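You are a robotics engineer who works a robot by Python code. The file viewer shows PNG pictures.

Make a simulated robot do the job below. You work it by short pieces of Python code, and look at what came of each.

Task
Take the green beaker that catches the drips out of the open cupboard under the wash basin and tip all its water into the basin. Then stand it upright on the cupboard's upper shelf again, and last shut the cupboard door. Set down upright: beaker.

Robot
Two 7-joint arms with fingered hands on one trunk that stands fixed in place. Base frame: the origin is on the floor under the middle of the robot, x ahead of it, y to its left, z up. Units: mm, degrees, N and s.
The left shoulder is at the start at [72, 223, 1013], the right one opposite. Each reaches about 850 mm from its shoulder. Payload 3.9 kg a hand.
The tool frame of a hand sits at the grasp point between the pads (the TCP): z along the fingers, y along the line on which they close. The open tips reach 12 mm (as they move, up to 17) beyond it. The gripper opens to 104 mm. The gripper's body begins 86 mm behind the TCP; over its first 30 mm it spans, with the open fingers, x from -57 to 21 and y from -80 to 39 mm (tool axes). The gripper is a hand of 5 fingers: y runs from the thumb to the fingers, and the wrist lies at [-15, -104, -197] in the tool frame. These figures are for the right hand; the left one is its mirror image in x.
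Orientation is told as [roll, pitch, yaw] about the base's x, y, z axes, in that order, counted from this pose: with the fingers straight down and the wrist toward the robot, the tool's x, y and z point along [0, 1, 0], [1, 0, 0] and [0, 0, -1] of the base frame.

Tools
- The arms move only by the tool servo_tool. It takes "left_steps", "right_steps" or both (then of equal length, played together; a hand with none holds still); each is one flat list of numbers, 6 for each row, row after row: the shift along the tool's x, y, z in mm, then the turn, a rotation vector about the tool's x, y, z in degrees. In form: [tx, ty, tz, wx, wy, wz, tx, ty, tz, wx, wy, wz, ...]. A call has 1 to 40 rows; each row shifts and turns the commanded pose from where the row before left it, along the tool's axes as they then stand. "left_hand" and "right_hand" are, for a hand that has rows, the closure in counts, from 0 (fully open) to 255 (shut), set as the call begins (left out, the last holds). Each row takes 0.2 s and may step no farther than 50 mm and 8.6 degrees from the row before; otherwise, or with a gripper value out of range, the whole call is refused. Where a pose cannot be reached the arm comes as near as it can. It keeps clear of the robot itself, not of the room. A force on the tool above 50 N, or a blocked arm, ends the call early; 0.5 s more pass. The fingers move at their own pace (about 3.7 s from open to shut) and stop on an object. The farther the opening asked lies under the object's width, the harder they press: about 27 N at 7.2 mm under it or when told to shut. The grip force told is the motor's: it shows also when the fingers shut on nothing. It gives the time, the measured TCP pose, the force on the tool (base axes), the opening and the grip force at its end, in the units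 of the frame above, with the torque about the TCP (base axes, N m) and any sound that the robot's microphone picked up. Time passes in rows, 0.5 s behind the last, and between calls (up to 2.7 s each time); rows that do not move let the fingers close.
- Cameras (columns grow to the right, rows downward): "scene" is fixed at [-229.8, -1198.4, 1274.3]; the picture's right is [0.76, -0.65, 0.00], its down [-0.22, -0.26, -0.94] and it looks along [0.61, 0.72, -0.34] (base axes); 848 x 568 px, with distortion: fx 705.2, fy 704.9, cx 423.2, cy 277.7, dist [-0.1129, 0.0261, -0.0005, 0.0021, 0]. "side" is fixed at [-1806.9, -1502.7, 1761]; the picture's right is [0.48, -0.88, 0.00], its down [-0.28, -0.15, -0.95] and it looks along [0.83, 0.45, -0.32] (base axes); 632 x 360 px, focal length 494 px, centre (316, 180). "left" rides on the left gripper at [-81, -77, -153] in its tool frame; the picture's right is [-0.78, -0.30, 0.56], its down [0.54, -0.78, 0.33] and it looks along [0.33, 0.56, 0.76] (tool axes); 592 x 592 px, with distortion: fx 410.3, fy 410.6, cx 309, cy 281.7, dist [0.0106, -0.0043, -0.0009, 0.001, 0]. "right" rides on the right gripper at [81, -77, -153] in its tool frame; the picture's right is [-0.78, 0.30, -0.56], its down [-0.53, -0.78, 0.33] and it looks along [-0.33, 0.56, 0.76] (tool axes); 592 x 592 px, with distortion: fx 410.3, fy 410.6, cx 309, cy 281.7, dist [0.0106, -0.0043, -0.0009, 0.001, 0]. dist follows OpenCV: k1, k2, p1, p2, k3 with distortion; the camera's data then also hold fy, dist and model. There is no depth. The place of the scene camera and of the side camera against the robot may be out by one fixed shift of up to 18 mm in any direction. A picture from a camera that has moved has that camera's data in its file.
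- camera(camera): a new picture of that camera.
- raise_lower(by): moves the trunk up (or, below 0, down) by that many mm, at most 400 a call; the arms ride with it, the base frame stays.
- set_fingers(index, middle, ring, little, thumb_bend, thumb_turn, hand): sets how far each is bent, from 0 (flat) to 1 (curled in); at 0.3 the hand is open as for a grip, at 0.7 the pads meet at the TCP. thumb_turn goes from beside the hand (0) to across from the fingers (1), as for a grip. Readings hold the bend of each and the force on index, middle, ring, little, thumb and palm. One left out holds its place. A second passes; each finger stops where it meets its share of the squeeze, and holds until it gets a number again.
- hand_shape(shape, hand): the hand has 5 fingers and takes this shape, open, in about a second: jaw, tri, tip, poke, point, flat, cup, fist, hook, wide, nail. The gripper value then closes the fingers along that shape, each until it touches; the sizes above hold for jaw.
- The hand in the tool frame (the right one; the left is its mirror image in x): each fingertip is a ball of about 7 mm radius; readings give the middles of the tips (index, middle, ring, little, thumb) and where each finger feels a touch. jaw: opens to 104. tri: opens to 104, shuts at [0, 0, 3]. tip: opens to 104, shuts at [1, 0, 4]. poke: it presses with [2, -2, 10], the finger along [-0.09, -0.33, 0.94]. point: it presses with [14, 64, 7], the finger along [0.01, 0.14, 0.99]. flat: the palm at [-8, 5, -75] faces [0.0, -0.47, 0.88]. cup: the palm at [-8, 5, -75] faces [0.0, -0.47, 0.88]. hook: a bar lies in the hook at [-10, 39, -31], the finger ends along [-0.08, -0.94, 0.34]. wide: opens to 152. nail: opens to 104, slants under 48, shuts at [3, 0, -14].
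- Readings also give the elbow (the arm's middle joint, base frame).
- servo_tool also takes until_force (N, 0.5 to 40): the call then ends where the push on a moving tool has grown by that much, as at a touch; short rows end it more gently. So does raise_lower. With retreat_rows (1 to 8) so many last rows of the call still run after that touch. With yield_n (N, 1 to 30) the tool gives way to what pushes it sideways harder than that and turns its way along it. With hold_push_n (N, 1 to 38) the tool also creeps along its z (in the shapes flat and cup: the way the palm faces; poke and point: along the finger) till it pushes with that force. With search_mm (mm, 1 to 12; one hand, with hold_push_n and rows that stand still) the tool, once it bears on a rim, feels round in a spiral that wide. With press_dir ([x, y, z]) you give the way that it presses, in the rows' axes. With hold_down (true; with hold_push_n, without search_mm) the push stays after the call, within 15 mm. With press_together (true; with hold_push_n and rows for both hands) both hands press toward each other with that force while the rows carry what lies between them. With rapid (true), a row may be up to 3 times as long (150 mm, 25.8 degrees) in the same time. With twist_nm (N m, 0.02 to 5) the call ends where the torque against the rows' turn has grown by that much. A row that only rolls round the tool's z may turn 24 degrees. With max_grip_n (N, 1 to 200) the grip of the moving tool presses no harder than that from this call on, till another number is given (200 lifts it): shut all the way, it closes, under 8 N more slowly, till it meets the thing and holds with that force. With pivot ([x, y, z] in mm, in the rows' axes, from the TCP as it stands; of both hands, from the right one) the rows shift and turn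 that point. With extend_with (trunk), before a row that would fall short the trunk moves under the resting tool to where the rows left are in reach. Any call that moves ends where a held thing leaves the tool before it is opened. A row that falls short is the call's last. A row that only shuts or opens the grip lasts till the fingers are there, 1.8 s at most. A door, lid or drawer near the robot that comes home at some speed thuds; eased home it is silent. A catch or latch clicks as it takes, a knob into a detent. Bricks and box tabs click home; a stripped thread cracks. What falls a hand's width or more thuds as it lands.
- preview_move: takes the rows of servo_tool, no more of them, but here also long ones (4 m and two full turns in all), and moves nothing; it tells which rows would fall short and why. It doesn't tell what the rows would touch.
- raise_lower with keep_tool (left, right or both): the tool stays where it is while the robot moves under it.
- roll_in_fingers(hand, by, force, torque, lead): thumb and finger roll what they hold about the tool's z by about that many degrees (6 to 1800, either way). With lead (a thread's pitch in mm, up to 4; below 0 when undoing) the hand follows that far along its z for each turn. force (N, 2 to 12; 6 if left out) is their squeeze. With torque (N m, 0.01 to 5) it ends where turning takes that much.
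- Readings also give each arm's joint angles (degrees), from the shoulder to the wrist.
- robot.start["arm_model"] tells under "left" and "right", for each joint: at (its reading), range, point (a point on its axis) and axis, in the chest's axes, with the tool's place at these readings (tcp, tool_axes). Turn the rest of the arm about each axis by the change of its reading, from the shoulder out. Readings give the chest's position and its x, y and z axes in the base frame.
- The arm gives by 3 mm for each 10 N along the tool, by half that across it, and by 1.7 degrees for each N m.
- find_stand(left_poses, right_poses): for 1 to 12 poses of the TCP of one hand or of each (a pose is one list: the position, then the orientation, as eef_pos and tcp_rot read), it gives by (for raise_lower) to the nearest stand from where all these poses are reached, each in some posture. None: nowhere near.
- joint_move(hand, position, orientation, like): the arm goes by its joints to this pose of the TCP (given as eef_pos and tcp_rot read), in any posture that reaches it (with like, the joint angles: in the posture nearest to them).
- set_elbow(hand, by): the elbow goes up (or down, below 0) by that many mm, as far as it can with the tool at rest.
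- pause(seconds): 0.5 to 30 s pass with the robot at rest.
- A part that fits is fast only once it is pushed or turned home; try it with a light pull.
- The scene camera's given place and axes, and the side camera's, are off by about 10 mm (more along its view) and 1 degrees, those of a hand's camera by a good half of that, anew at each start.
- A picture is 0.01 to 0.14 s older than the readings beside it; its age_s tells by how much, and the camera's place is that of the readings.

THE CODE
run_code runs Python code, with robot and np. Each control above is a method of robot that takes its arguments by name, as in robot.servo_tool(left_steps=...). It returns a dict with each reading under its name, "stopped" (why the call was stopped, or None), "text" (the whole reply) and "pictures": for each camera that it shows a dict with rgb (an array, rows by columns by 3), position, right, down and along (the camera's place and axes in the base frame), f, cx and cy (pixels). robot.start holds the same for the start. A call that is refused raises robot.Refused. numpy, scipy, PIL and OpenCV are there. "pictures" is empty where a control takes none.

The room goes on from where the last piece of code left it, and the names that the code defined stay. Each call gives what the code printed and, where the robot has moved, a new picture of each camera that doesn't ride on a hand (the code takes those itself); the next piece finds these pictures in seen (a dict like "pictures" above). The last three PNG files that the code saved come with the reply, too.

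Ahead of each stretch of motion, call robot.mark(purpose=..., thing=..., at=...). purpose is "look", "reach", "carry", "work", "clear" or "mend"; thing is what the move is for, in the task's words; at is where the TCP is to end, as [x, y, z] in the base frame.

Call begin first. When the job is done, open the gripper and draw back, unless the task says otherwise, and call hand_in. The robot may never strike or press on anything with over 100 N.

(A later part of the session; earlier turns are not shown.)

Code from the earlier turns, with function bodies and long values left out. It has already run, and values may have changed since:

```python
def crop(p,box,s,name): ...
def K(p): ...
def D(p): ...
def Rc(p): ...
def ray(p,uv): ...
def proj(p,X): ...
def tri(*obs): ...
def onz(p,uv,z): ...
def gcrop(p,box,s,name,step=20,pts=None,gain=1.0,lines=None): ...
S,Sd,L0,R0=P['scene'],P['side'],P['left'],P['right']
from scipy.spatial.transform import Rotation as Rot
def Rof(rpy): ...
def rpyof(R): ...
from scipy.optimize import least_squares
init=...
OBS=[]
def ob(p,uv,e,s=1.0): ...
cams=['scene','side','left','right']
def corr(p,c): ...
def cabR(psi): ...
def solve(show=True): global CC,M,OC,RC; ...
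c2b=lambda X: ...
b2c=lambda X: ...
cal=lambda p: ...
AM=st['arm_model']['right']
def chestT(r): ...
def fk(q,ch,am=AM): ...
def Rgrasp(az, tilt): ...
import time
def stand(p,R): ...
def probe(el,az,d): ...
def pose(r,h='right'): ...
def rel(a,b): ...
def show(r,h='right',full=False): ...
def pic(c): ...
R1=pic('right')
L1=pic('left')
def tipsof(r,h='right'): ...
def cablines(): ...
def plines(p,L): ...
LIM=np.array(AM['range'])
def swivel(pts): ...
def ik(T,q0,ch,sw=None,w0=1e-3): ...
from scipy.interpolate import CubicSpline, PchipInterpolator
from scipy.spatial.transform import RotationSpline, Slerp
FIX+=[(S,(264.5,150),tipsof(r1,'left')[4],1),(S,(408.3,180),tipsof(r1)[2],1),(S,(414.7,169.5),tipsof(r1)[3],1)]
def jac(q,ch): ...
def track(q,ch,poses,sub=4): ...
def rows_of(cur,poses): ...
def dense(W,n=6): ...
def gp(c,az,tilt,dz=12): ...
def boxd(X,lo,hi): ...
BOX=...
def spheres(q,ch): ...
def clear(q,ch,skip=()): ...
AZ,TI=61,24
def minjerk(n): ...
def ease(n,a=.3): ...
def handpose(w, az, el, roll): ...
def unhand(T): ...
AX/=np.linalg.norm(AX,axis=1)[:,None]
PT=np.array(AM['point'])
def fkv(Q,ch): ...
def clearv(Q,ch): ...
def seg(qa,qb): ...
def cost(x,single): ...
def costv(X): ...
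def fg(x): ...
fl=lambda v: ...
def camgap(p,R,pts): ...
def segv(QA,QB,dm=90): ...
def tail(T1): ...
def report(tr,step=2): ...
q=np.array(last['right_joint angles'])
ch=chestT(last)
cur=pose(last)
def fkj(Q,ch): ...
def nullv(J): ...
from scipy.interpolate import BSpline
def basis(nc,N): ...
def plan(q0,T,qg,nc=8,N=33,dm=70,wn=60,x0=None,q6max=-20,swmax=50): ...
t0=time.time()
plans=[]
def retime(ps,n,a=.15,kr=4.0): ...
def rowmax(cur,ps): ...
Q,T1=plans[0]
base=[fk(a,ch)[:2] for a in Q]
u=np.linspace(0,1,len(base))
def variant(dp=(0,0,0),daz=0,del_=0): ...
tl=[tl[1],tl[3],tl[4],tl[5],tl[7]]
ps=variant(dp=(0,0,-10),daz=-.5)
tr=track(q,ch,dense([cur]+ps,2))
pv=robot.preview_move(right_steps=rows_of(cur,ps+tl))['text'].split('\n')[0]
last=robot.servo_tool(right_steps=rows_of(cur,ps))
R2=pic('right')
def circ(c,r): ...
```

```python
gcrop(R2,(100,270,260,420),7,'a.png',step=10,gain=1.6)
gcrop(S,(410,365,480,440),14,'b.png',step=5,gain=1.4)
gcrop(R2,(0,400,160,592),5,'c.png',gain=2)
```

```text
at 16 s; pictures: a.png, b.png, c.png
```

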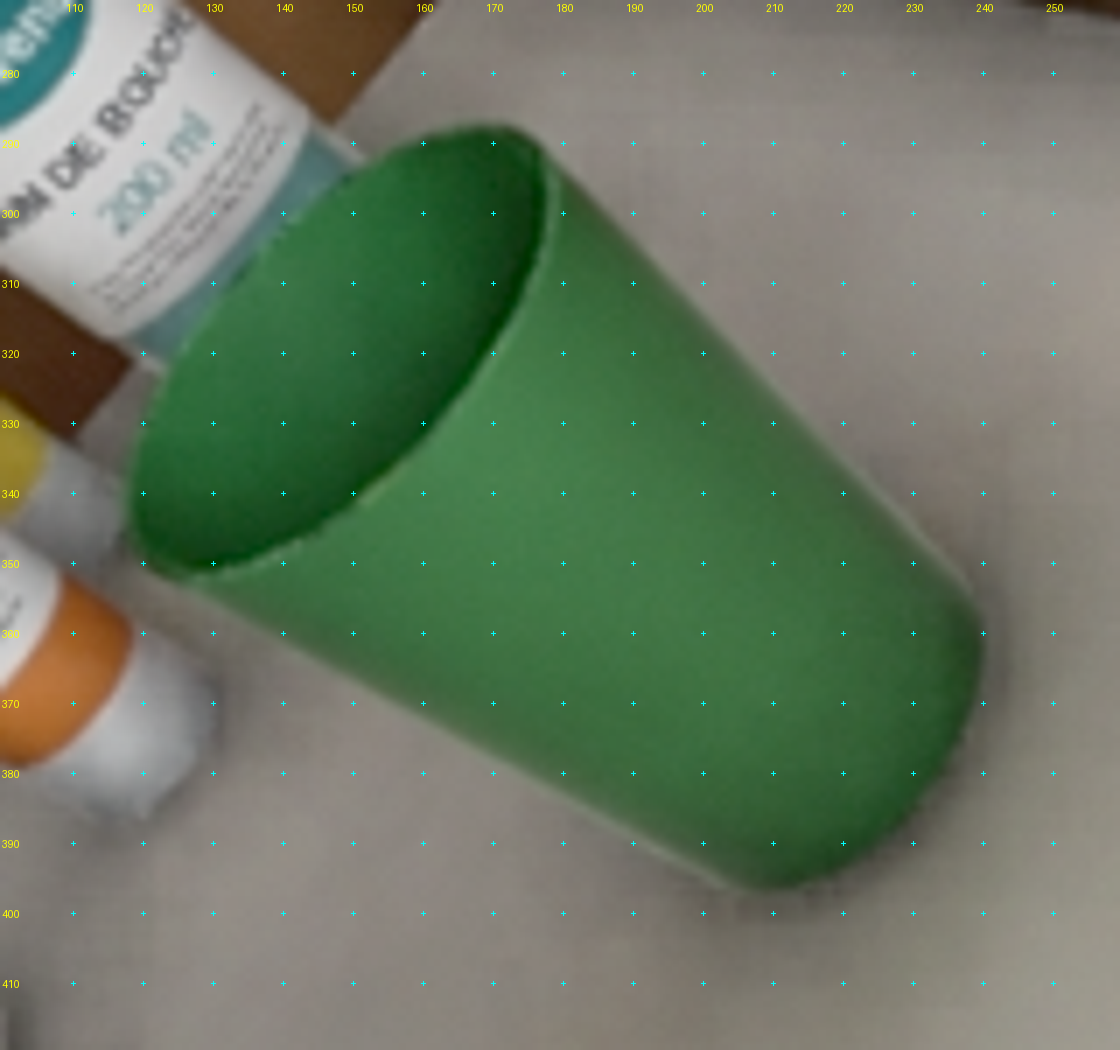

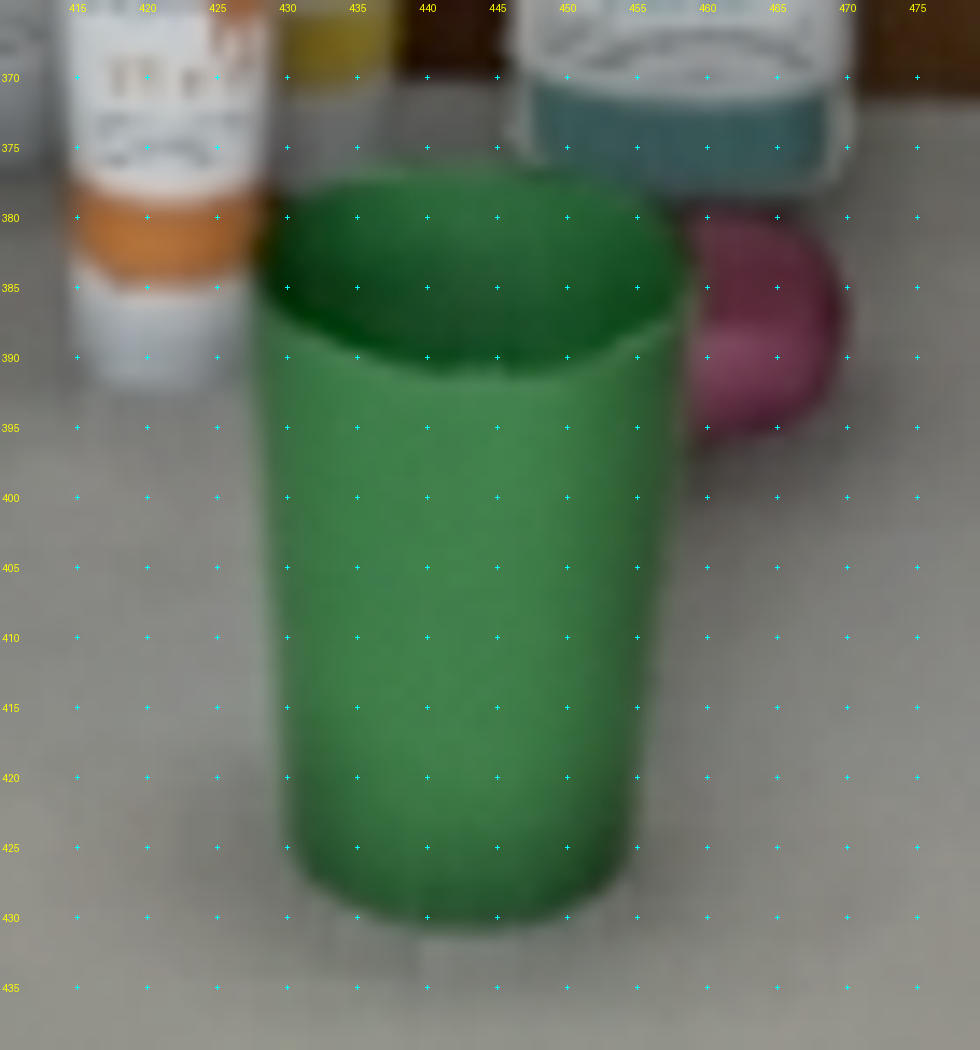

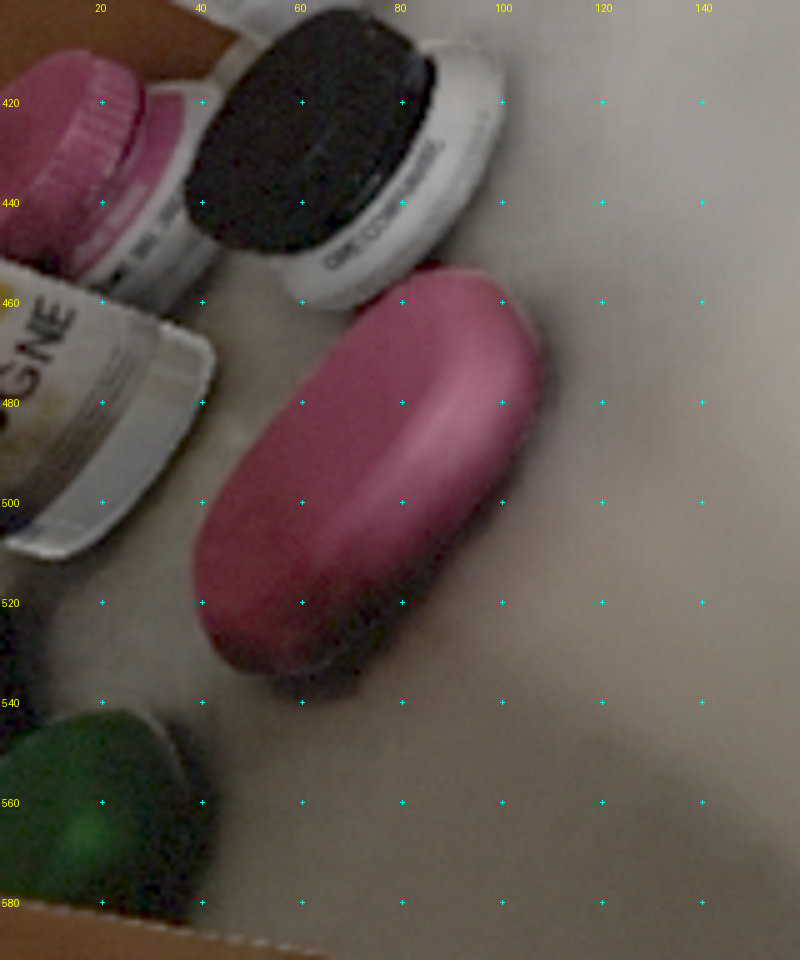

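```python
init.update({k:M[k] for k in M if k in init});init.update(rt=37,rb=30)
def obc(p,uv,top,s=1.):
    r,z=('rt','bzt') if top else('rb','zs')
    a=np.linspace(0,2*np.pi,40)[np.linalg.norm(proj(cal(p),circ((M['bu'],M['bv'],M[z]),init[r]))-uv,axis=1).argmin()]
    n='f%d'%len(init);init[n]=a
    ob(p,uv,(f'bu+{r}*np.cos({n})',f'bv+{r}*np.sin({n})',z),s)
for uv in[(169,287),(179,299),(170,321.5),(150,342.5),(128,352.5),(117,342),(125,318),(141,300)]: obc(R2,uv,1)
for uv in[(239.7,362),(230,383.5),(210,396.3)]: obc(R2,uv,0)
for uv in[(427.5,383),(459,384),(443,376.2),(443,391.7)]: obc(S,uv,1,.7)
for uv in[(430,423.5),(454.7,424),(442.5,430.8)]: obc(S,uv,0,.7)
ob(R2,(359,291),('Wi','vs','zs'));ob(R2,(173,256),('Wi','vb','zs'));ob(R2,(190,580),((0,),'vs','zs'),2)
solve()
print('soap behind',b2c(onz(cal(S),(462,395),M['zs']+3)))
q=np.array(last['right_joint angles']);ch=chestT(last);cur=pose(last)
```

```text
{'scene': array([ 0.31,  5.37, 11.68,  0.55,  1.  , -0.29]), 'side': array([-1.53, -1.82, 10.07,  0.91,  0.07, -0.2 ]), 'left': array([ 4.35,  0.05,  4.69, -0.22,  0.28,  0.19]), 'right': array([ 2.86, -1.53,  3.05, -0.53,  0.13,  0.12])}
x0 563.2(2.0), y0 -136.5(1.7), psi 45.0(0.2), t 18.2(1.3), W 300.0(2.2), Wi 288.8(1.6), zb 101.5(4.0), zt 797.5(1.6), vs 41.5(2.0), zs 389.6(2.4), va 0.1(0.9), za 701.9(2.1), vb 446.8(6.0), du 328.2(2.2), dv -315.4(2.7), du2 312.8(1.9), dv2 -316.8(2.5), ku -39.2(1.2), kv -44.8(1.9), kz 682.2(2.7), bu 149.7(1.2), bv 159.9(3.2), bzt 498.7(1.9), bW 310.9(3.3), bV -29.3(5.2), bZ 845.4(3.7), bVb 561.0(12.7), tu -0.1(4.0), tv 281.0(10.4), tz 970.5(6.1), dru -27.5(5.5), drv 238.3(21.2), drz 725.6(28.2), wv 565.5(12.8), g1u 287.4(3.6), g1z 886.3(3.6), g2z 1135.8(2.9), g2u 67.9(2.8), k2u 352.3(3.1), k2v -282.1(7.0), rt 37.7(0.6), rb 29.0(1.1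)
rms 1.8492042802187336 [(79, np.float64(-20.9)), (82, np.float64(-16.7))]
soap behind [194.52981545 308.48322015 392.58284993]
at 16 s; pictures: none, as the robot has not moved
```

```python
for i in (79,82): print(OBS[i][0]['name'],OBS[i][1],[c.co_names for c in OBS[i][2]])
def reinit():
    init.update({k:M[k] for k in M if k in init})
    for p,uv,e,s in OBS:
        nm=e[0].co_names
        if 'cos' in nm:
            r,z=('rt','bzt') if 'rt' in nm else('rb','zs');a=np.linspace(0,2*np.pi,361)
            X=c2b(np.c_[M['bu']+M[r]*np.cos(a),M['bv']+M[r]*np.sin(a),np.full(361,M[z])])
            init[nm[-1]]=a[np.linalg.norm(proj(cal(p),X)-uv,axis=1).argmin()]
# start the camera corrections from the last solution too
def solve(show=True):
    global M,CC,RC,OC
    names=list(init)
    def res(x):
        cc={c:x[6*i:6*i+6] for i,c in enumerate(cams)}
        m=dict(zip(names,x[24:])); R=cabR(m['psi']); o=np.array([m['x0'],m['y0'],0]); r=[]
        cache={}
        def cp(p):
            if id(p) not in cache: cache[id(p)]=corr(p,cc[p['name']])
            return cache[id(p)]
        for p,uv,e,s in OBS:
            X=o+R@np.array([eval(k,{'np':np},m) for k in e]); r+=list((proj(cp(p),X)[0]-uv)/s)
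        for p,uv,X,s in FIX: r+=list((proj(cp(p),X)[0]-uv)/s)
        for c in cams:
            r+=list(cc[c]/(np.array([11,11,15,.7,.7,.7]) if c in('scene','side') else np.array([4,4,5,.45,.45,.45])))
        r+=[(m['t']-18)/1.5,m['va']/1.]
        return np.array(r)
    sol=least_squares(res,np.r_[np.concatenate([CC[c] for c in cams]),[init[n] for n in names]],loss='soft_l1',f_scale=2,x_scale='jac',max_nfev=60)
    sd=np.sqrt(abs(np.diag(np.linalg.pinv(sol.jac.T@sol.jac))))
    M=dict(zip(names,sol.x[24:])); CC={c:sol.x[6*i:6*i+6] for i,c in enumerate(cams)}
    RC=cabR(M['psi']);OC=np.array([M['x0'],M['y0'],0])
    print({c:CC[c].round(2) for c in cams})
    print(', '.join('%s %.1f(%.1f)'%(n,M[n],s) for n,s in zip(names,sd[24:]) if not(n[0]=='f' and n[1:].isdigit())))
    r=res(sol.x); print('rms',np.sqrt((r**2).mean()),[(i//2,round(r[i],1)) for i in range(len(r)) if abs(r[i])>2])
reinit();solve()
print(c2b([M['bu'],M['bv'],M['zs']]))
def spline(W,n=60):
    Pp=np.array([T[0] for T in W]);s=np.r_[0,np.cumsum(np.linalg.norm(np.diff(Pp,axis=0),axis=1))];s/=s[-1];u=np.linspace(0,1,n)
    rv=Rot.from_matrix([T[1]@W[0][1].T for T in W]).as_rotvec()
    return list(zip(PchipInterpolator(s,Pp)(u),Rot.from_rotvec(PchipInterpolator(s,rv)(u)).as_matrix()@W[0][1]))
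for AZ_,TI_ in((61,24),(60,20),(60,17)):
    G=np.array([M['bu'],M['bv'],M['zs']+72]);ad=np.array([-np.sin(np.radians(AZ_-45)),np.cos(np.radians(AZ_-45)),0])
    W=[cur,gp(G-150*ad+[-6,0,40],AZ_,TI_),gp(G-75*ad+[0,0,8],AZ_,TI_),gp(G,AZ_,TI_)]
    ps=retime(spline(W),16,.3);report(track(q,ch,dense([cur]+ps,2)),8)
    print(robot.preview_move(right_steps=rows_of(cur,ps))['text'].split('\n')[0])
```

```text
scene [443.  391.7] [('bu', 'rt', 'np', 'cos', 'f70'), ('bv', 'rt', 'np', 'sin', 'f70'), ('bzt',)]
scene [442.5 430.8] [('bu', 'rb', 'np', 'cos', 'f73'), ('bv', 'rb', 'np', 'sin', 'f73'), ('zs',)]
{'scene': array([-0.26,  4.22, 10.09,  0.47,  1.03, -0.27]), 'side': array([-1.44, -1.69,  7.93,  0.9 ,  0.07, -0.17]), 'left': array([ 4.5 ,  0.01,  5.17, -0.24,  0.31,  0.19]), 'right': array([ 2.67, -1.65,  2.52, -0.55,  0.14,  0.15])}
x0 563.5(2.0), y0 -135.9(1.6), psi 45.0(0.2), t 18.3(1.3), W 300.5(2.2), Wi 289.3(1.6), zb 99.2(3.8), zt 796.8(1.6), vs 41.3(2.0), zs 388.8(2.4), va 0.1(0.9), za 700.7(2.0), vb 447.1(5.9), du 328.6(2.2), dv -316.2(2.6), du2 313.2(1.9), dv2 -317.6(2.5), ku -39.3(1.2), kv -44.8(1.9), kz 681.0(2.7), bu 150.0(1.2), bv 161.9(3.2), bzt 497.7(1.9), bW 311.5(3.2), bV -29.4(5.2), bZ 844.5(3.7), bVb 560.4(12.8), tu 0.3(4.0), tv 280.5(10.4), tz 969.8(6.1), dru -28.0(5.5), drv 235.7(21.2), drz 728.2(28.1), wv 565.7(12.8), g1u 288.3(3.5), g1z 884.9(3.6), g2z 1134.8(2.8), g2u 68.6(2.8), k2u 352.8(3.1), k2v -282.6(7.0), rt 38.0(0.6), rb 29.8(1.0)
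rms 0.4325781364534818 []
[ 784.06041798 -127.53717182  388.76443499]
7 [ 27.  34.  -2.  90.  77. -28.  29.] 0.0 sw 44 elb [ -97. -479.  615.] tcp [166. -57. 538.] (58, 'door', 5) self [177.]
15 [ 42.  24. -10.  70.  79. -24.  18.] 0.0 sw 33 elb [ -81. -385.  604.] tcp [182.  33. 493.] (31, 'side', 5) self [163.]
23 [ 52.  11. -13.  52.  84. -19.   2.] 0.0 sw 20 elb [ -87. -294.  610.] tcp [161. 126. 460.] (34, 'shelf', 2) self [145.]
31 [ 58.   5. -11.  42.  88. -17.  -7.] 0.0 sw 13 elb [ -92. -249.  624.] tcp [147. 172. 456.] (30, 'shelf', 2) self [140.]
every row is in reach
7 [ 26.  33.  -2.  90.  80. -27.  27.] 0.0 sw 44 elb [-102. -478.  613.] tcp [165. -57. 538.] (60, 'door', 5) self [174.]
15 [ 40.  21.  -7.  69.  86. -24.   9.] 0.0 sw 29 elb [ -92. -380.  597.] tcp [180.  33. 494.] (33, 'side', 4) self [154.]
23 [ 52.   8.  -6.  49.  93. -21. -10.] 0.0 sw 13 elb [-100. -285.  606.] tcp [160. 127. 460.] (32, 'shelf', 2) self [136.]
31 [ 58.   2.  -3.  39.  97. -20. -22.] 0.0 sw 4 elb [-102. -238.  623.] tcp [147. 173. 457.] (29, 'shelf', 2) self [133.]
every row is in reach
7 [ 26.  33.  -1.  89.  83. -26.  24.] 0.0 sw 43 elb [-105. -477.  611.] tcp [164. -58. 539.] (60, 'door', 5) self [172.]
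15 [ 40.  19.  -4.  68.  93. -26.   2.] 0.0 sw 26 elb [-100. -373.  593.] tcp [180.  32. 495.] (33, 'side', 4) self [148.]
23 [ 52.   6.  -1.  47.  98. -24. -19.] 0.0 sw 8 elb [-105. -276.  606.] tcp [160. 126. 461.] (31, 'shelf', 2) self [131.]
31 [ 59.  -0.   3.  35. 102. -24. -31.] 0.0 sw -2 elb [-105. -229.  626.] tcp [147. 173. 457.] (28, 'shelf', 2) self [131.]
every row is in reach
at 16 s; pictures: scene, side
```

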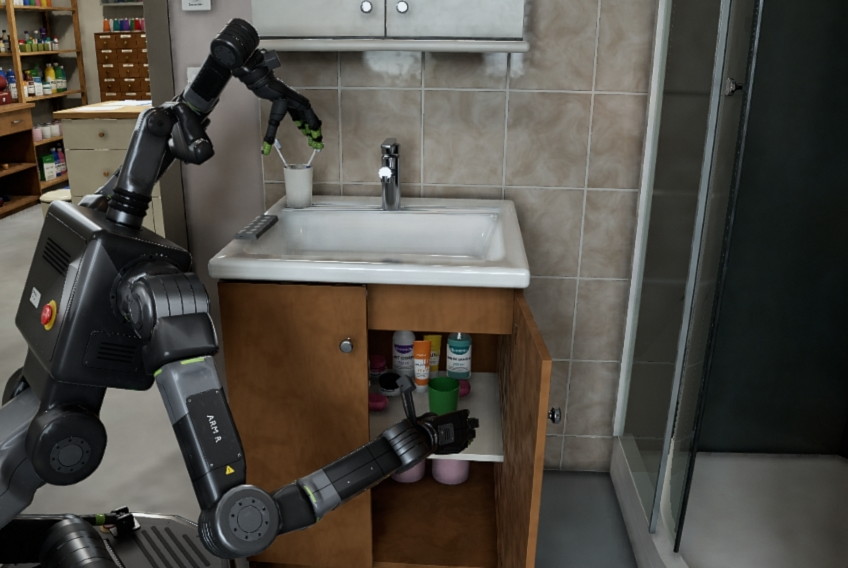

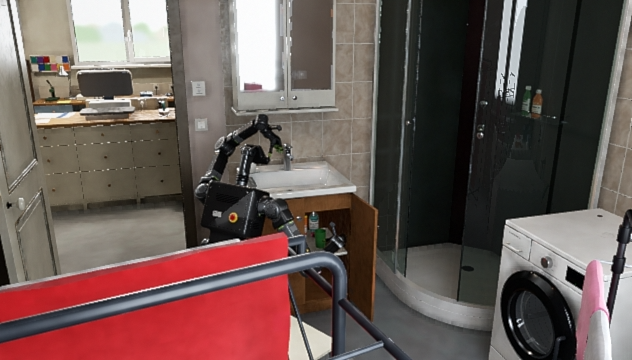

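```python
AZ,TI=60,20
BOX['shelf']=((-290,41,372),(290,451,389))
G=np.array([M['bu'],M['bv'],M['zs']+72]);ad=np.array([-np.sin(np.radians(AZ-45)),np.cos(np.radians(AZ-45)),0])
W=[cur,gp(G-150*ad+[-6,0,40],AZ,TI),gp(G-75*ad+[0,0,8],AZ,TI),gp(G,AZ,TI)]
ps=retime(spline(W),16,.4);TG=W[-1]
robot.mark(purpose='reach',thing='green beaker',at=fl(TG[0].round()))
last=robot.servo_tool(right_steps=rows_of(cur,ps));show(last);print(TG[0],rpyof(TG[1]))
r3=last;R3=pic('right');S3=pic('scene')
bk=lambda:[circ((M['bu'],M['bv'],M['zs']),M['rb']),circ((M['bu'],M['bv'],M['bzt']),M['rt'])]
gcrop(R3,(0,0,592,592),2,'a.png',lines=plines(R3,cablines()+bk()),pts=proj(cal(R3),tipsof(last)),gain=1.5)
gcrop(S3,(340,300,520,470),6,'b.png',gain=1.6)
```

```text
t 20.5 stopped None
  eef_pos [789.7, -117.2, 456.0]
  tcp_rot [69.9, -0.1, -29.9]
  force [0.0, -0.6, -0.5]
  torque [0.04, 0.02, 0.05]
  gripper_width 103.8
  grip_force 0.1
  finger forces [0.1, 0.0, 0.0, 0.0, 0.1, 0.0]
  joint angles [57.0, 1.8, -3.4, 40.6, 94.7, -19.6, -19.5]
  elbow [320.0, -235.0, 619.8]
  cab tcp [146.7 173.2 456. ] cab elbow [-102.1 -242.3  619.8]
  + right joints allow a turn about the tool's z of [0.0, 0.0]
  chest [94.1, 0.8, 900.4] [[0.9081, 0.0001, -0.4189], [0.0, 1.0, 0.0003], [0.4189, -0.0003, 0.9081]] [-42.0, 349.0]
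[ 789.69857371 -117.77159964  456.66019327] [ 70.   0. -30.]
at 21 s; pictures: scene, side, a.png, b.png
```

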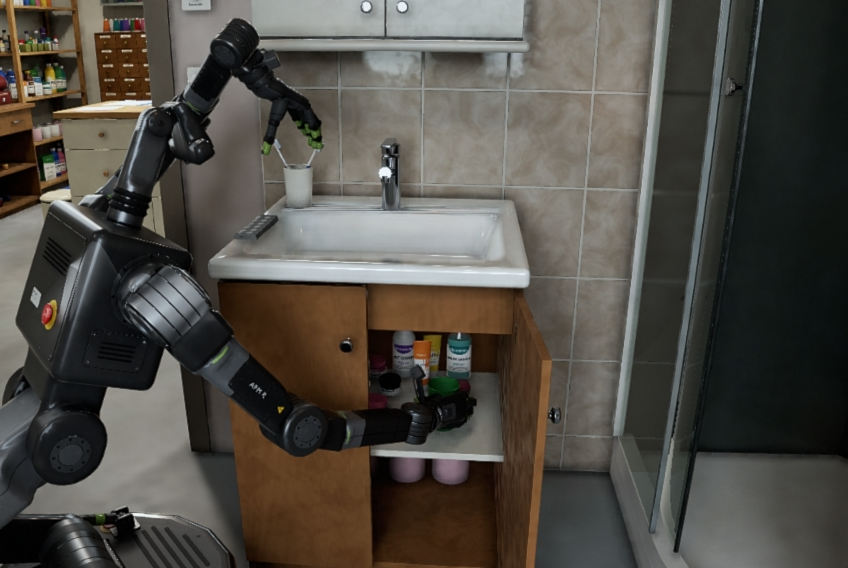

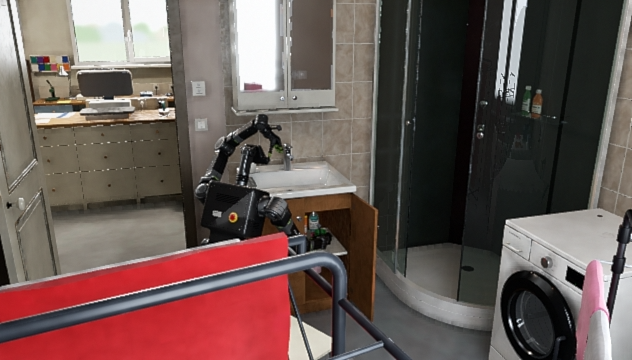

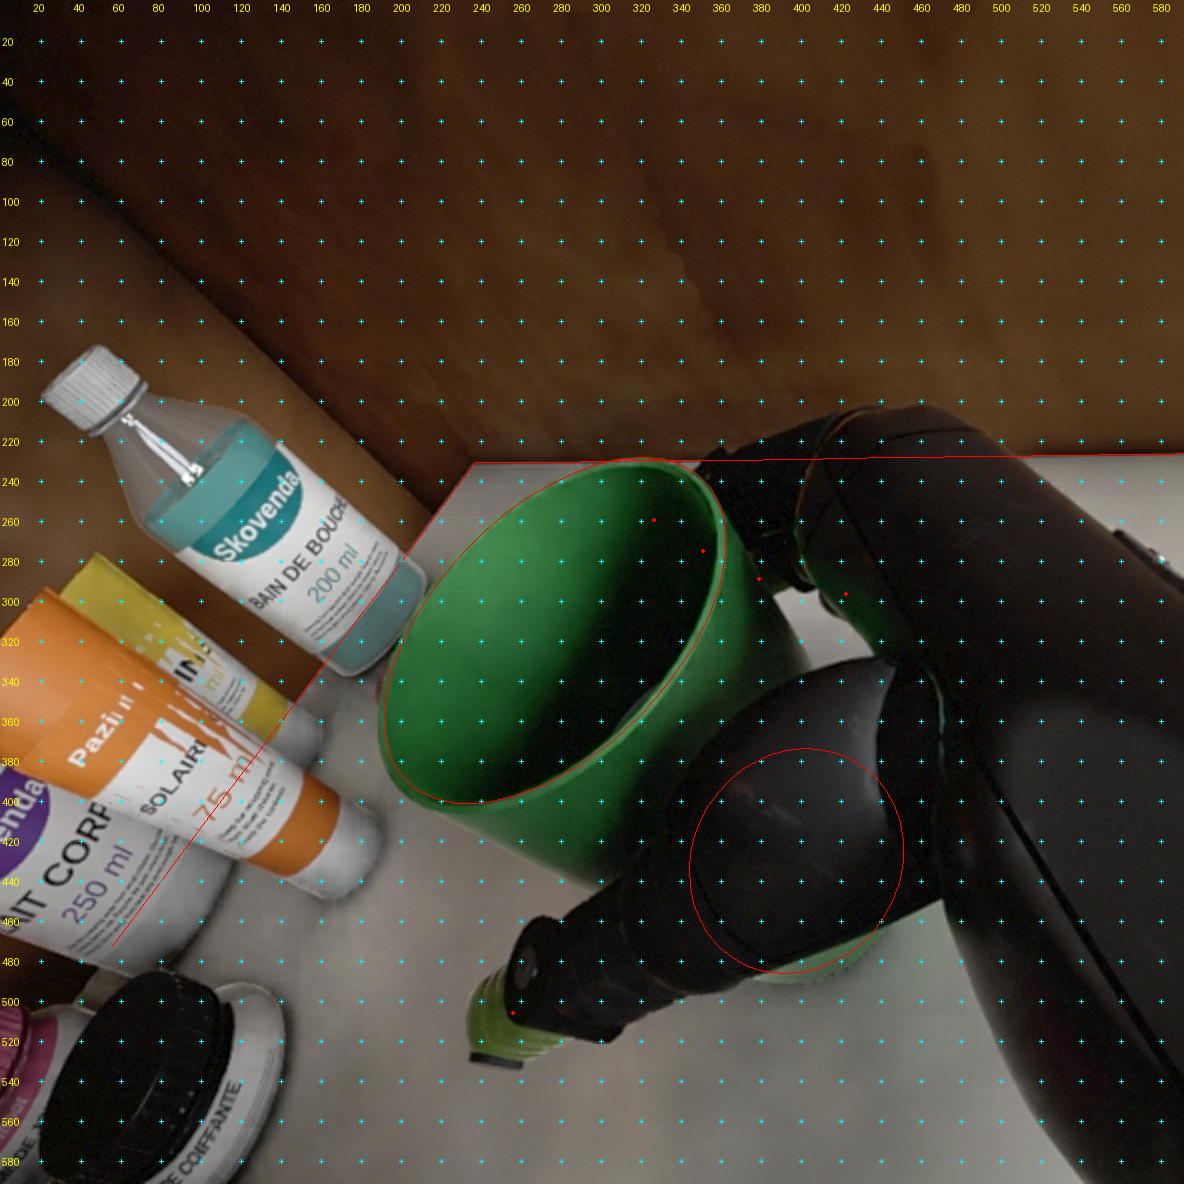

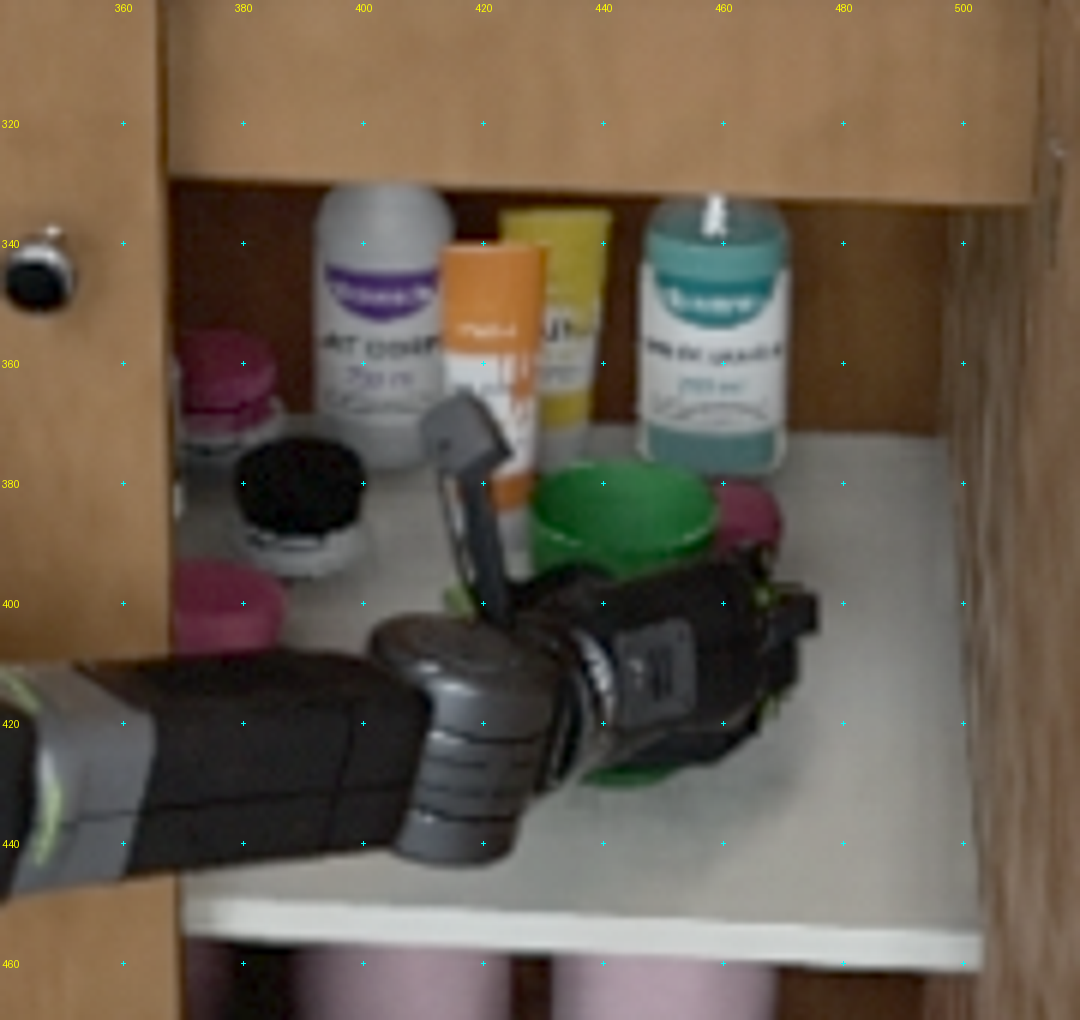

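```python
robot.mark(purpose='reach',thing='green beaker',at=fl(TG[0].round()))
last=robot.servo_tool(right_steps=[0.]*18,right_hand=255,max_grip_n=20);show(last);print(last['right_fingertips'],last['right_bend'])
r4=last;R4=pic('right');S4=pic('scene')
gcrop(R4,(100,150,592,592),2.3,'a.png',lines=plines(R4,cablines()+bk()),pts=proj(cal(R4),tipsof(last)),gain=1.5)
gcrop(S4,(380,340,520,470),6,'b.png',gain=1.6,lines=plines(S4,bk()))
```

```text
t 23.3 stopped None
  eef_pos [790.0, -117.6, 456.1]
  tcp_rot [69.8, -0.2, -29.9]
  force [0.7, -0.8, -0.2]
  torque [-0.02, -0.03, -0.01]
  gripper_width 53.0
  grip_force 19.9
  finger forces [13.3, 6.6, 2.4, 0.6, 20.8, 0.0]
  joint angles [57.1, 1.8, -3.3, 40.5, 94.8, -19.7, -19.9]
  elbow [320.0, -235.0, 619.8]
  cab tcp [147.2 173.1 456.1] cab elbow [-102.1 -242.3  619.8]
  + left_mean force [-0.02, 0.02, -0.09]
  + right_mean force [-0.04, 0.12, 0.22]
  + right_touch [[5.3, 28.7, -3.2], [-10.8, 29.3, 2.4], [-28.7, 29.8, -0.4], [-42.0, 28.1, -10.2], [0.0, -36.2, -9.3]]
  + right joints allow a turn about the tool's z of [0.0, 0.0]
  chest [94.2, 0.8, 900.4] [[0.908, 0.0001, -0.4189], [0.0, 1.0, 0.0003], [0.4189, -0.0003, 0.908]] [-42.0, 349.0]
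[[5.9, 30.8, 3.9], [-11.4, 32.9, 3.8], [-27.5, 35.1, 0.1], [-43.1, 34.1, -12.5], [-0.5, -35.8, 2.1]] [0.52, 0.5, 0.48, 0.51, 0.5, 1.0]
at 23 s; pictures: scene, side, a.png, b.png
```

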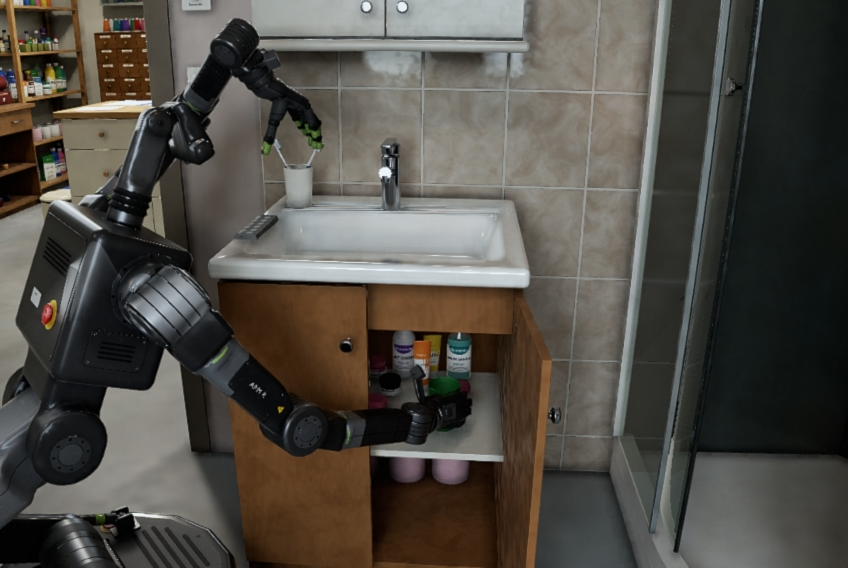

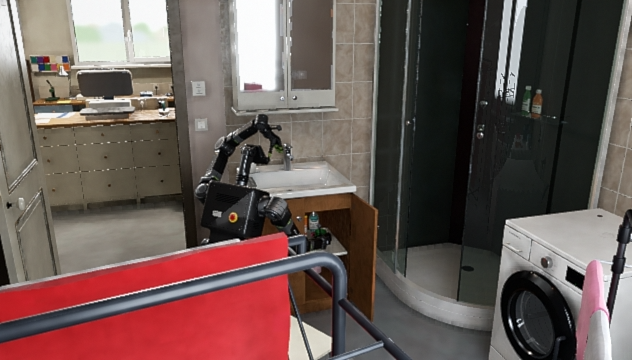

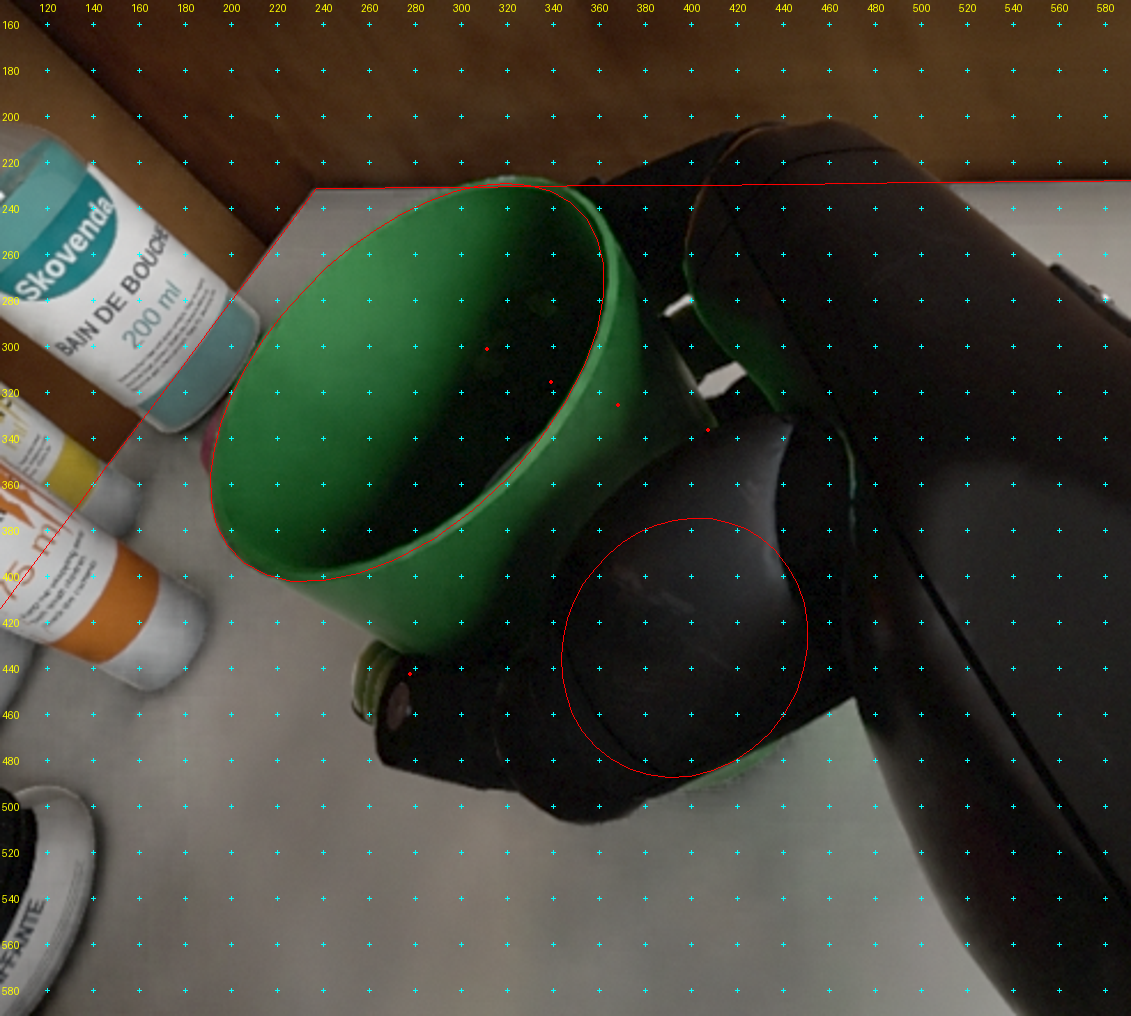

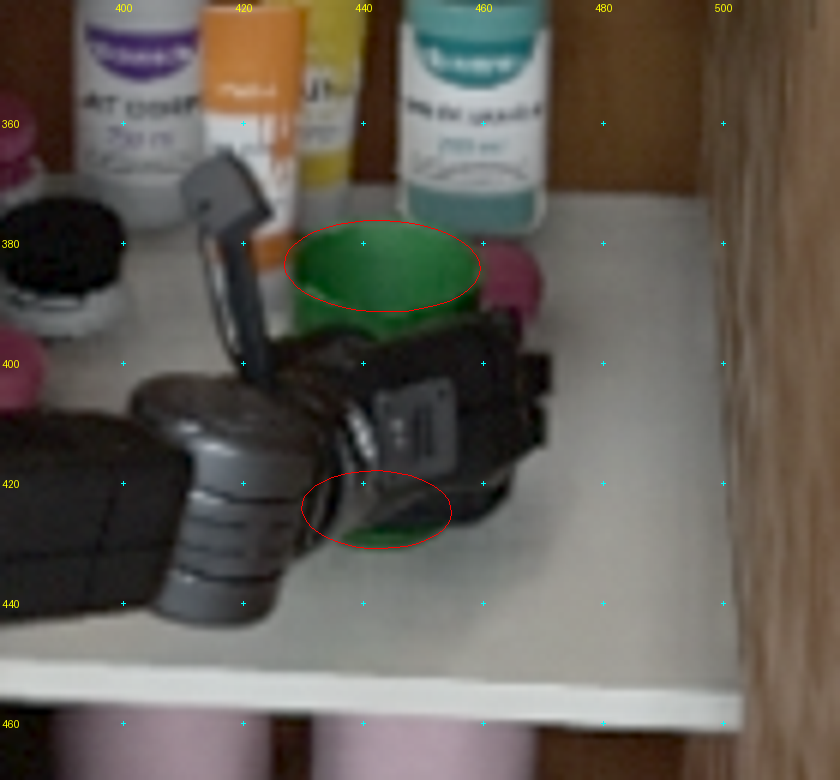

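```python
for nm,p,uv,z in[('front in',R0,(120,197.5),845),('right in',R0,(240,170),845),('right in',R1,(298,100),845),('back in',S,(440,213),845),('left in',L1,(400,535),845),('front in',L1,(520,300),845),('floor front',L1,(500,300),735),('floor back',L1,(325,240),735),('floor right',L1,(450,100),735),('drain',L1,(370.7,277.5),735)]:
    print(nm,b2c(onz(cal(p),uv,z)).round())
q=np.array(last['right_joint angles']);ch=chestT(last);cur=pose(last);TGm=cur
BC=cur[1].T@(c2b(G)-cur[0]); BA=cur[1].T@np.array([0,0,1.])   # beaker point (72 mm over its base) and axis in the tool frame
Rz=lambda a:Rot.from_euler('z',a,degrees=True).as_matrix()
def bp(c,daz=0):
    R=Rz(daz)@TGm[1];return c2b(c)-R@BC,R
def pourpose(lip,ang,phi,daz=0):
    # phi: azimuth (at the grasp) of the side of the rim that the water leaves by
    d=np.array([np.cos(np.radians(phi)),np.sin(np.radians(phi)),0]);L=BC+TGm[1].T@(38*d+[0,0,37])
    R=Rz(daz)@Rot.from_rotvec(ang*np.cross([0,0,1],d),degrees=True).as_matrix()@TGm[1]
    return c2b(lip)-R@L,R
def bclear(T):
    a=np.linspace(0,2*np.pi,24);e1=np.cross(BA,[0,1,0]);e1/=np.linalg.norm(e1);e2=np.cross(BA,e1)
    X=np.vstack([BC+BA*h+r*(np.outer(np.cos(a),e1)+np.outer(np.sin(a),e2)) for h,r in((-72,30),(-36,33),(0,35),(37,38))])
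    X=b2c(T[0]+X@T[1].T);return min((round(boxd(X,*b).min()),k) for k,b in BOX.items())
for phi,daz in((115,0),(100,0),(90,0),(90,10),(80,15)):
    lip0=np.array([85,160,990]);lip1=np.array([85,170,875])
    W=[cur,bp(G+[1,-4,20]),bp(G+[10,-90,48]),bp([165,-60,580]),bp([160,-118,720]),bp([152,-118,880]),bp([146,-50,955]),pourpose(lip0,0,phi,daz)]
    carry=retime(spline(W,100),32,.3)
    pour=[pourpose(lip0+(lip1-lip0)*min(1,a/95),a,phi,daz) for a in np.linspace(0,125,26)[1:]]
    tr=track(q,ch,carry+pour)
    print(phi,daz,'carry',min(clear(t[0],ch)[0] for t in tr[4:32]),min(bclear(T) for T in carry[8:]),rowmax(cur,carry))
    for i in (31,41,46,51,56):
        C,_=spheres(tr[i][0],ch);print('  ',(i-31)*5,tr[i][0].round(),round(tr[i][1],1),clear(tr[i][0],ch),bclear((carry+pour)[i]),'self',clearv(tr[i][0],ch)[1].round(),'cam',C[14].round(),'wr',C[13].round())
```

```text
front in [ 67.  11. 845.]
right in [262.  49. 845.]
right in [264.  52. 845.]
back in [126. 404. 845.]
left in [-264.   62.  845.]
front in [-52.  22. 845.]
floor front [-27.  66. 735.]
floor back [ 14. 330. 735.]
floor right [246. 202. 735.]
drain [-30. 232. 735.]
115 0 carry (46, 'apron', 14) (31, 'rimF') (np.float64(37.6), np.float64(0.0))
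   0 [ 93.  28. -32.  94.  40. -66.  96.] 0.0 [(73, 'rimF', 19), (90, 'rimR', 2)] (80, 'rimF') self [143.] cam [  73.   26. 1077.] wr [  67.  -52. 1002.]
   50 [ 98.  33. -48.  97.  23. -59.  70.] 0.1 [(64, 'rimF', 20), (109, 'rimR', 1)] (68, 'rimF') self [79.] cam [-1.000e+00  5.900e+01  1.012e+03] wr [ 40. -37. 980.]
   75 [ 99.  34. -56. 100.  12. -56.  59.] 0.2 [(43, 'rimF', 20), (98, 'ldoor', 20)] (72, 'rimR') self [88.] cam [-30.  72. 955.] wr [ 17. -27. 956.]
   100 [101.  34. -64. 102.  -1. -54.  49.] 0.2 [(18, 'rimF', 20), (71, 'ldoor', 20)] (83, 'tap') self [129.] cam [-45.  80. 894.] wr [ -6. -16. 928.]
   125 [105.  34. -72. 103. -10. -52.  36.] 0.2 [(5, 'rimF', 14), (54, 'tap', 4)] (62, 'tap') self [121.] cam [-45.  79. 853.] wr [-25.  -9. 914.]
100 0 carry (45, 'rimF', 0) (29, 'rimF') (np.float64(37.3), np.float64(0.0))
   0 [ 92.  29. -32.  96.  40. -67.  97.] 0.0 [(72, 'rimF', 7), (93, 'rimR', 2)] (72, 'rimF') self [142.] cam [  69.   18. 1077.] wr [  62.  -61. 1002.]
   50 [105.  31. -50.  96.  30. -75.  69.] 0.0 [(78, 'rimF', 3), (104, 'rimR', 1)] (52, 'rimF') self [64.] cam [  -6.   75. 1038.] wr [  23.  -29. 1020.]
   75 [110.  29. -61.  96.  22. -78.  57.] 0.0 [(67, 'rimF', 3), (115, 'apron', 3)] (59, 'rimF') self [56.] cam [-42. 103. 988.] wr [-1.300e+01 -1.000e+00  1.007e+03]
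   100 [114.  26. -72.  96.  13. -82.  46.] 0.0 [(54, 'rimF', 19), (80, 'tap', 6)] (79, 'rimF') self [47.] cam [-67. 123. 927.] wr [-51.  28. 980.]
   125 [119.  21. -83.  95.   6. -84.  33.] 0.0 [(43, 'rimF', 19), (45, 'tap', 4)] (63, 'tap') self [43.] cam [-78. 130. 881.] wr [-85.  52. 957.]
90 0 carry (45, 'rimF', 0) (29, 'rimF') (np.float64(37.1), np.float64(0.0))
   0 [ 92.  29. -31.  98.  40. -67.  98.] 0.0 [(71, 'rimF', 7), (97, 'rimR', 2)] (68, 'rimF') self [140.] cam [  64.   13. 1077.] wr [  58.  -66. 1002.]
   50 [109.  29. -51.  93.  35. -84.  69.] 0.0 [(75, 'rimF', 3), (101, 'rimR', 1)] (44, 'rimF') self [61.] cam [  -5.   88. 1054.] wr [  16.  -19. 1045.]
   75 [116.  24. -63.  90.  28. -90.  57.] 0.0 [(63, 'rimF', 3), (104, 'tap', 14)] (50, 'rimF') self [42.] cam [ -42.  127. 1008.] wr [ -24.   24. 1038.]
   100 [121.  18. -75.  86.  21. -95.  45.] 0.0 [(61, 'rimF', 3), (74, 'tap', 6)] (71, 'rimF') self [-3.] cam [-71. 157. 948.] wr [ -67.   69. 1012.]
   125 [125.  11. -87.  81.  16. -97.  32.] 0.0 [(32, 'tap', 6), (66, 'rimF', 18)] (65, 'tap') self [9.] cam [-86. 173. 899.] wr [-106.  107.  984.]
90 10 carry (46, 'apron', 14) (30, 'rimF') (np.float64(37.5), np.float64(1.84))
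   0 [ 92.  30. -29.  91.  55. -62.  83.] 0.0 [(75, 'rimF', 7), (91, 'rimR', 5)] (72, 'rimF') self [164.] cam [  90.   11. 1077.] wr [  98.  -68. 1002.]
   50 [108.  30. -48.  89.  43. -76.  58.] 0.0 [(74, 'rimF', 3), (99, 'rimR', 1)] (52, 'rimF') self [77.] cam [  10.   73. 1054.] wr [  49.  -28. 1045.]
   75 [113.  27. -59.  90.  33. -81.  48.] 0.0 [(63, 'rimF', 3), (112, 'rimR', 1)] (59, 'rimF') self [49.] cam [ -33.  105. 1008.] wr [   3.    7. 1038.]
   100 [118.  22. -71.  90.  23. -86.  39.] 0.0 [(61, 'rimF', 3), (75, 'tap', 6)] (79, 'rimF') self [22.] cam [-66. 131. 948.] wr [ -47.   44. 1012.]
   125 [122.  17. -83.  89.  15. -90.  28.] 0.0 [(37, 'tap', 6), (62, 'rimF', 18)] (64, 'tap') self [10.] cam [-84. 143. 899.] wr [-92.  75. 984.]
80 15 carry (46, 'apron', 14) (31, 'rimF') (np.float64(37.6), np.float64(2.73))
   0 [ 93.  30. -28.  88.  62. -61.  76.] 0.0 [(76, 'rimF', 7), (91, 'rimR', 5)] (70, 'rimF') self [174.] cam [  99.    7. 1077.] wr [ 114.  -71. 1002.]
   50 [111.  28. -48.  83.  50. -81.  54.] 0.0 [(72, 'rimF', 3), (95, 'rimR', 1)] (48, 'rimF') self [83.] cam [  18.   80. 1069.] wr [  60.  -21. 1068.]
   75 [118.  24. -60.  82.  40. -88.  45.] 0.0 [(63, 'rimF', 3), (105, 'rimR', 1)] (54, 'rimF') self [50.] cam [ -27.  121. 1028.] wr [   8.   25. 1067.]
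   100 [123.  17. -73.  80.  31. -93.  36.] 0.0 [(61, 'rimF', 3), (71, 'tap', 6)] (75, 'rimF') self [-4.] cam [-65. 154. 968.] wr [ -49.   75. 1041.]
   125 [127.   9. -85.  76.  24. -97.  26.] 0.0 [(29, 'tap', 6), (76, 'rimF', 3)] (64, 'tap') self [-10.] cam [-87. 173. 915.] wr [ -99.  118. 1008.]
at 23 s; pictures: none, as the robot has not moved
```

```python
phi,daz=104,4
lip0=np.array([125,160,985]);lip1=np.array([125,172,876])
W=[cur,bp(G+[1,-4,20]),bp(G+[10,-90,48]),bp([163,-65,580]),bp([158,-124,720]),bp([152,-126,880],1),bp([147,-62,962],3),pourpose(lip0,0,phi,daz)]
def smooth(ps,sig=3):
    from scipy.ndimage import gaussian_filter1d
    Pp=np.array([T[0] for T in ps]);n=len(Pp);E=np.vstack([2*Pp[0]-Pp[:0:-1],Pp,2*Pp[-1]-Pp[-2::-1]])
    return list(zip(gaussian_filter1d(E,sig,axis=0)[n-1:2*n-1],[T[1] for T in ps]))
cpath=smooth(spline(W,200),2.5)
carry=retime(cpath,36,.27)
pour=[pourpose(lip0+(lip1-lip0)*min(1,a/90),a,phi,daz) for a in np.linspace(0,125,26)[1:]]
tr=track(q,ch,carry+pour)
report(tr[:36],3);print([bclear(T)[0] for T in carry],rowmax(cur,carry))
Pp=np.array([cur[0]]*2+[T[0] for T in carry]+[carry[-1][0]]);print('acc',np.linalg.norm(np.diff(Pp,2,axis=0),axis=1).max()/.04)
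for i in (35,45,50,53,55,58,60):
    C,_=spheres(tr[i][0],ch);print('  ',(i-35)*5,tr[i][0].round(),round(tr[i][1],1),clear(tr[i][0],ch),bclear((carry+pour)[i]),'self',clearv(tr[i][0],ch)[1].round(),'cam',C[14].round(),'wr',C[13].round())
print(robot.preview_move(right_steps=rows_of(cur,carry+pour[6::6]))['text'].split('\n')[0])
```

```text
2 [ 56.   4.  -7.  45.  90. -18. -10.] 0.2 sw 9 elb [-101. -251.  615.] tcp [148. 171. 468.] (34, 'ldoor', 20) self [135.]
5 [ 49.  12. -12.  61.  75. -19.  15.] 0.1 sw 20 elb [ -95. -308.  600.] tcp [153. 127. 493.] (46, 'apron', 14) self [142.]
8 [ 38.  21.  -7.  79.  71. -24.  26.] 0.0 sw 29 elb [-102. -386.  592.] tcp [159.  44. 520.] (51, 'side', 5) self [149.]
11 [ 27.  31.   1.  94.  73. -29.  34.] 0.2 sw 39 elb [-107. -465.  605.] tcp [160. -43. 565.] (65, 'door', 5) self [166.]
14 [ 20.  39.  11. 108.  72. -37.  47.] 0.1 sw 45 elb [-101. -517.  632.] tcp [158. -96. 647.] (67, 'door', 5) self [188.]
17 [ 21.  46.  19. 117.  70. -46.  61.] 0.1 sw 46 elb [ -72. -533.  663.] tcp [ 154. -114.  743.] (70, 'rimF', 0) self [213.]
20 [ 32.  56.  20. 120.  73. -55.  74.] 0.0 sw 46 elb [ -24. -532.  710.] tcp [ 150. -115.  841.] (52, 'rimF', 0) self [247.]
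23 [ 58.  65.   3. 116.  77. -59.  83.] 0.0 sw 49 elb [  28. -511.  780.] tcp [146. -88. 932.] (65, 'rimF', 1) self [270.]
26 [ 82.  51. -18. 108.  65. -65.  88.] 0.2 sw 44 elb [  63. -414.  788.] tcp [144.   1. 957.] (66, 'rimF', 2) self [222.]
29 [ 90.  39. -27.  96.  56. -63.  87.] 0.0 sw 42 elb [  66. -335.  792.] tcp [149.  89. 952.] (68, 'rimF', 5) self [206.]
32 [ 93.  32. -31.  88.  52. -60.  85.] 0.0 sw 41 elb [  60. -292.  797.] tcp [154. 141. 945.] (64, 'rimR', 2) self [193.]
35 [ 94.  30. -31.  85.  51. -59.  85.] 0.0 sw 41 elb [  58. -282.  799.] tcp [155. 154. 943.] (62, 'rimR', 2) self [190.]
[1, 4, 12, 23, 31, 37, 43, 52, 63, 76, 91, 93, 77, 67, 70, 79, 71, 56, 55, 56, 59, 60, 54, 40, 40, 43, 43, 41, 40, 38, 43, 54, 63, 70, 72, 72] (np.float64(32.7), np.float64(0.66))
acc 447.16243785817375
   0 [ 94.  30. -31.  85.  51. -59.  85.] 0.0 [(62, 'rimR', 2), (69, 'rimF', 7)] (72, 'rimR') self [190.] cam [ 120.   19. 1072.] wr [119. -60. 997.]
   50 [102.  33. -48.  88.  35. -61.  59.] 0.2 [(80, 'rimF', 3), (86, 'rimR', 1)] (40, 'rimR') self [113.] cam [  42.   66. 1026.] wr [  81.  -34. 1005.]
   75 [105.  33. -57.  91.  23. -62.  50.] 0.3 [(65, 'rimF', 19), (101, 'rimR', 1)] (41, 'rimR') self [99.] cam [  6.  87. 974.] wr [ 46. -13. 989.]
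   90 [106.  32. -62.  93.  16. -62.  44.] 0.0 [(50, 'rimF', 19), (99, 'rimR', 3)] (48, 'rimR') self [115.] cam [-10.  98. 935.] wr [ 24.   0. 970.]
   100 [108.  31. -66.  93.  12. -63.  40.] 0.3 [(47, 'rimF', 19), (99, 'rimR', 3)] (65, 'rimR') self [102.] cam [-19. 102. 920.] wr [ 10.   8. 967.]
   115 [110.  30. -71.  95.   6. -64.  33.] 0.2 [(39, 'rimF', 19), (81, 'tap', 6)] (93, 'rimR') self [90.] cam [-26. 105. 893.] wr [-11.  18. 957.]
   125 [112.  29. -75.  95.   2. -65.  28.] 0.2 [(32, 'rimF', 19), (67, 'tap', 6)] (89, 'tap') self [88.] cam [-27. 106. 875.] wr [-22.  24. 947.]
every row is in reach
at 23 s; pictures: scene, side
```

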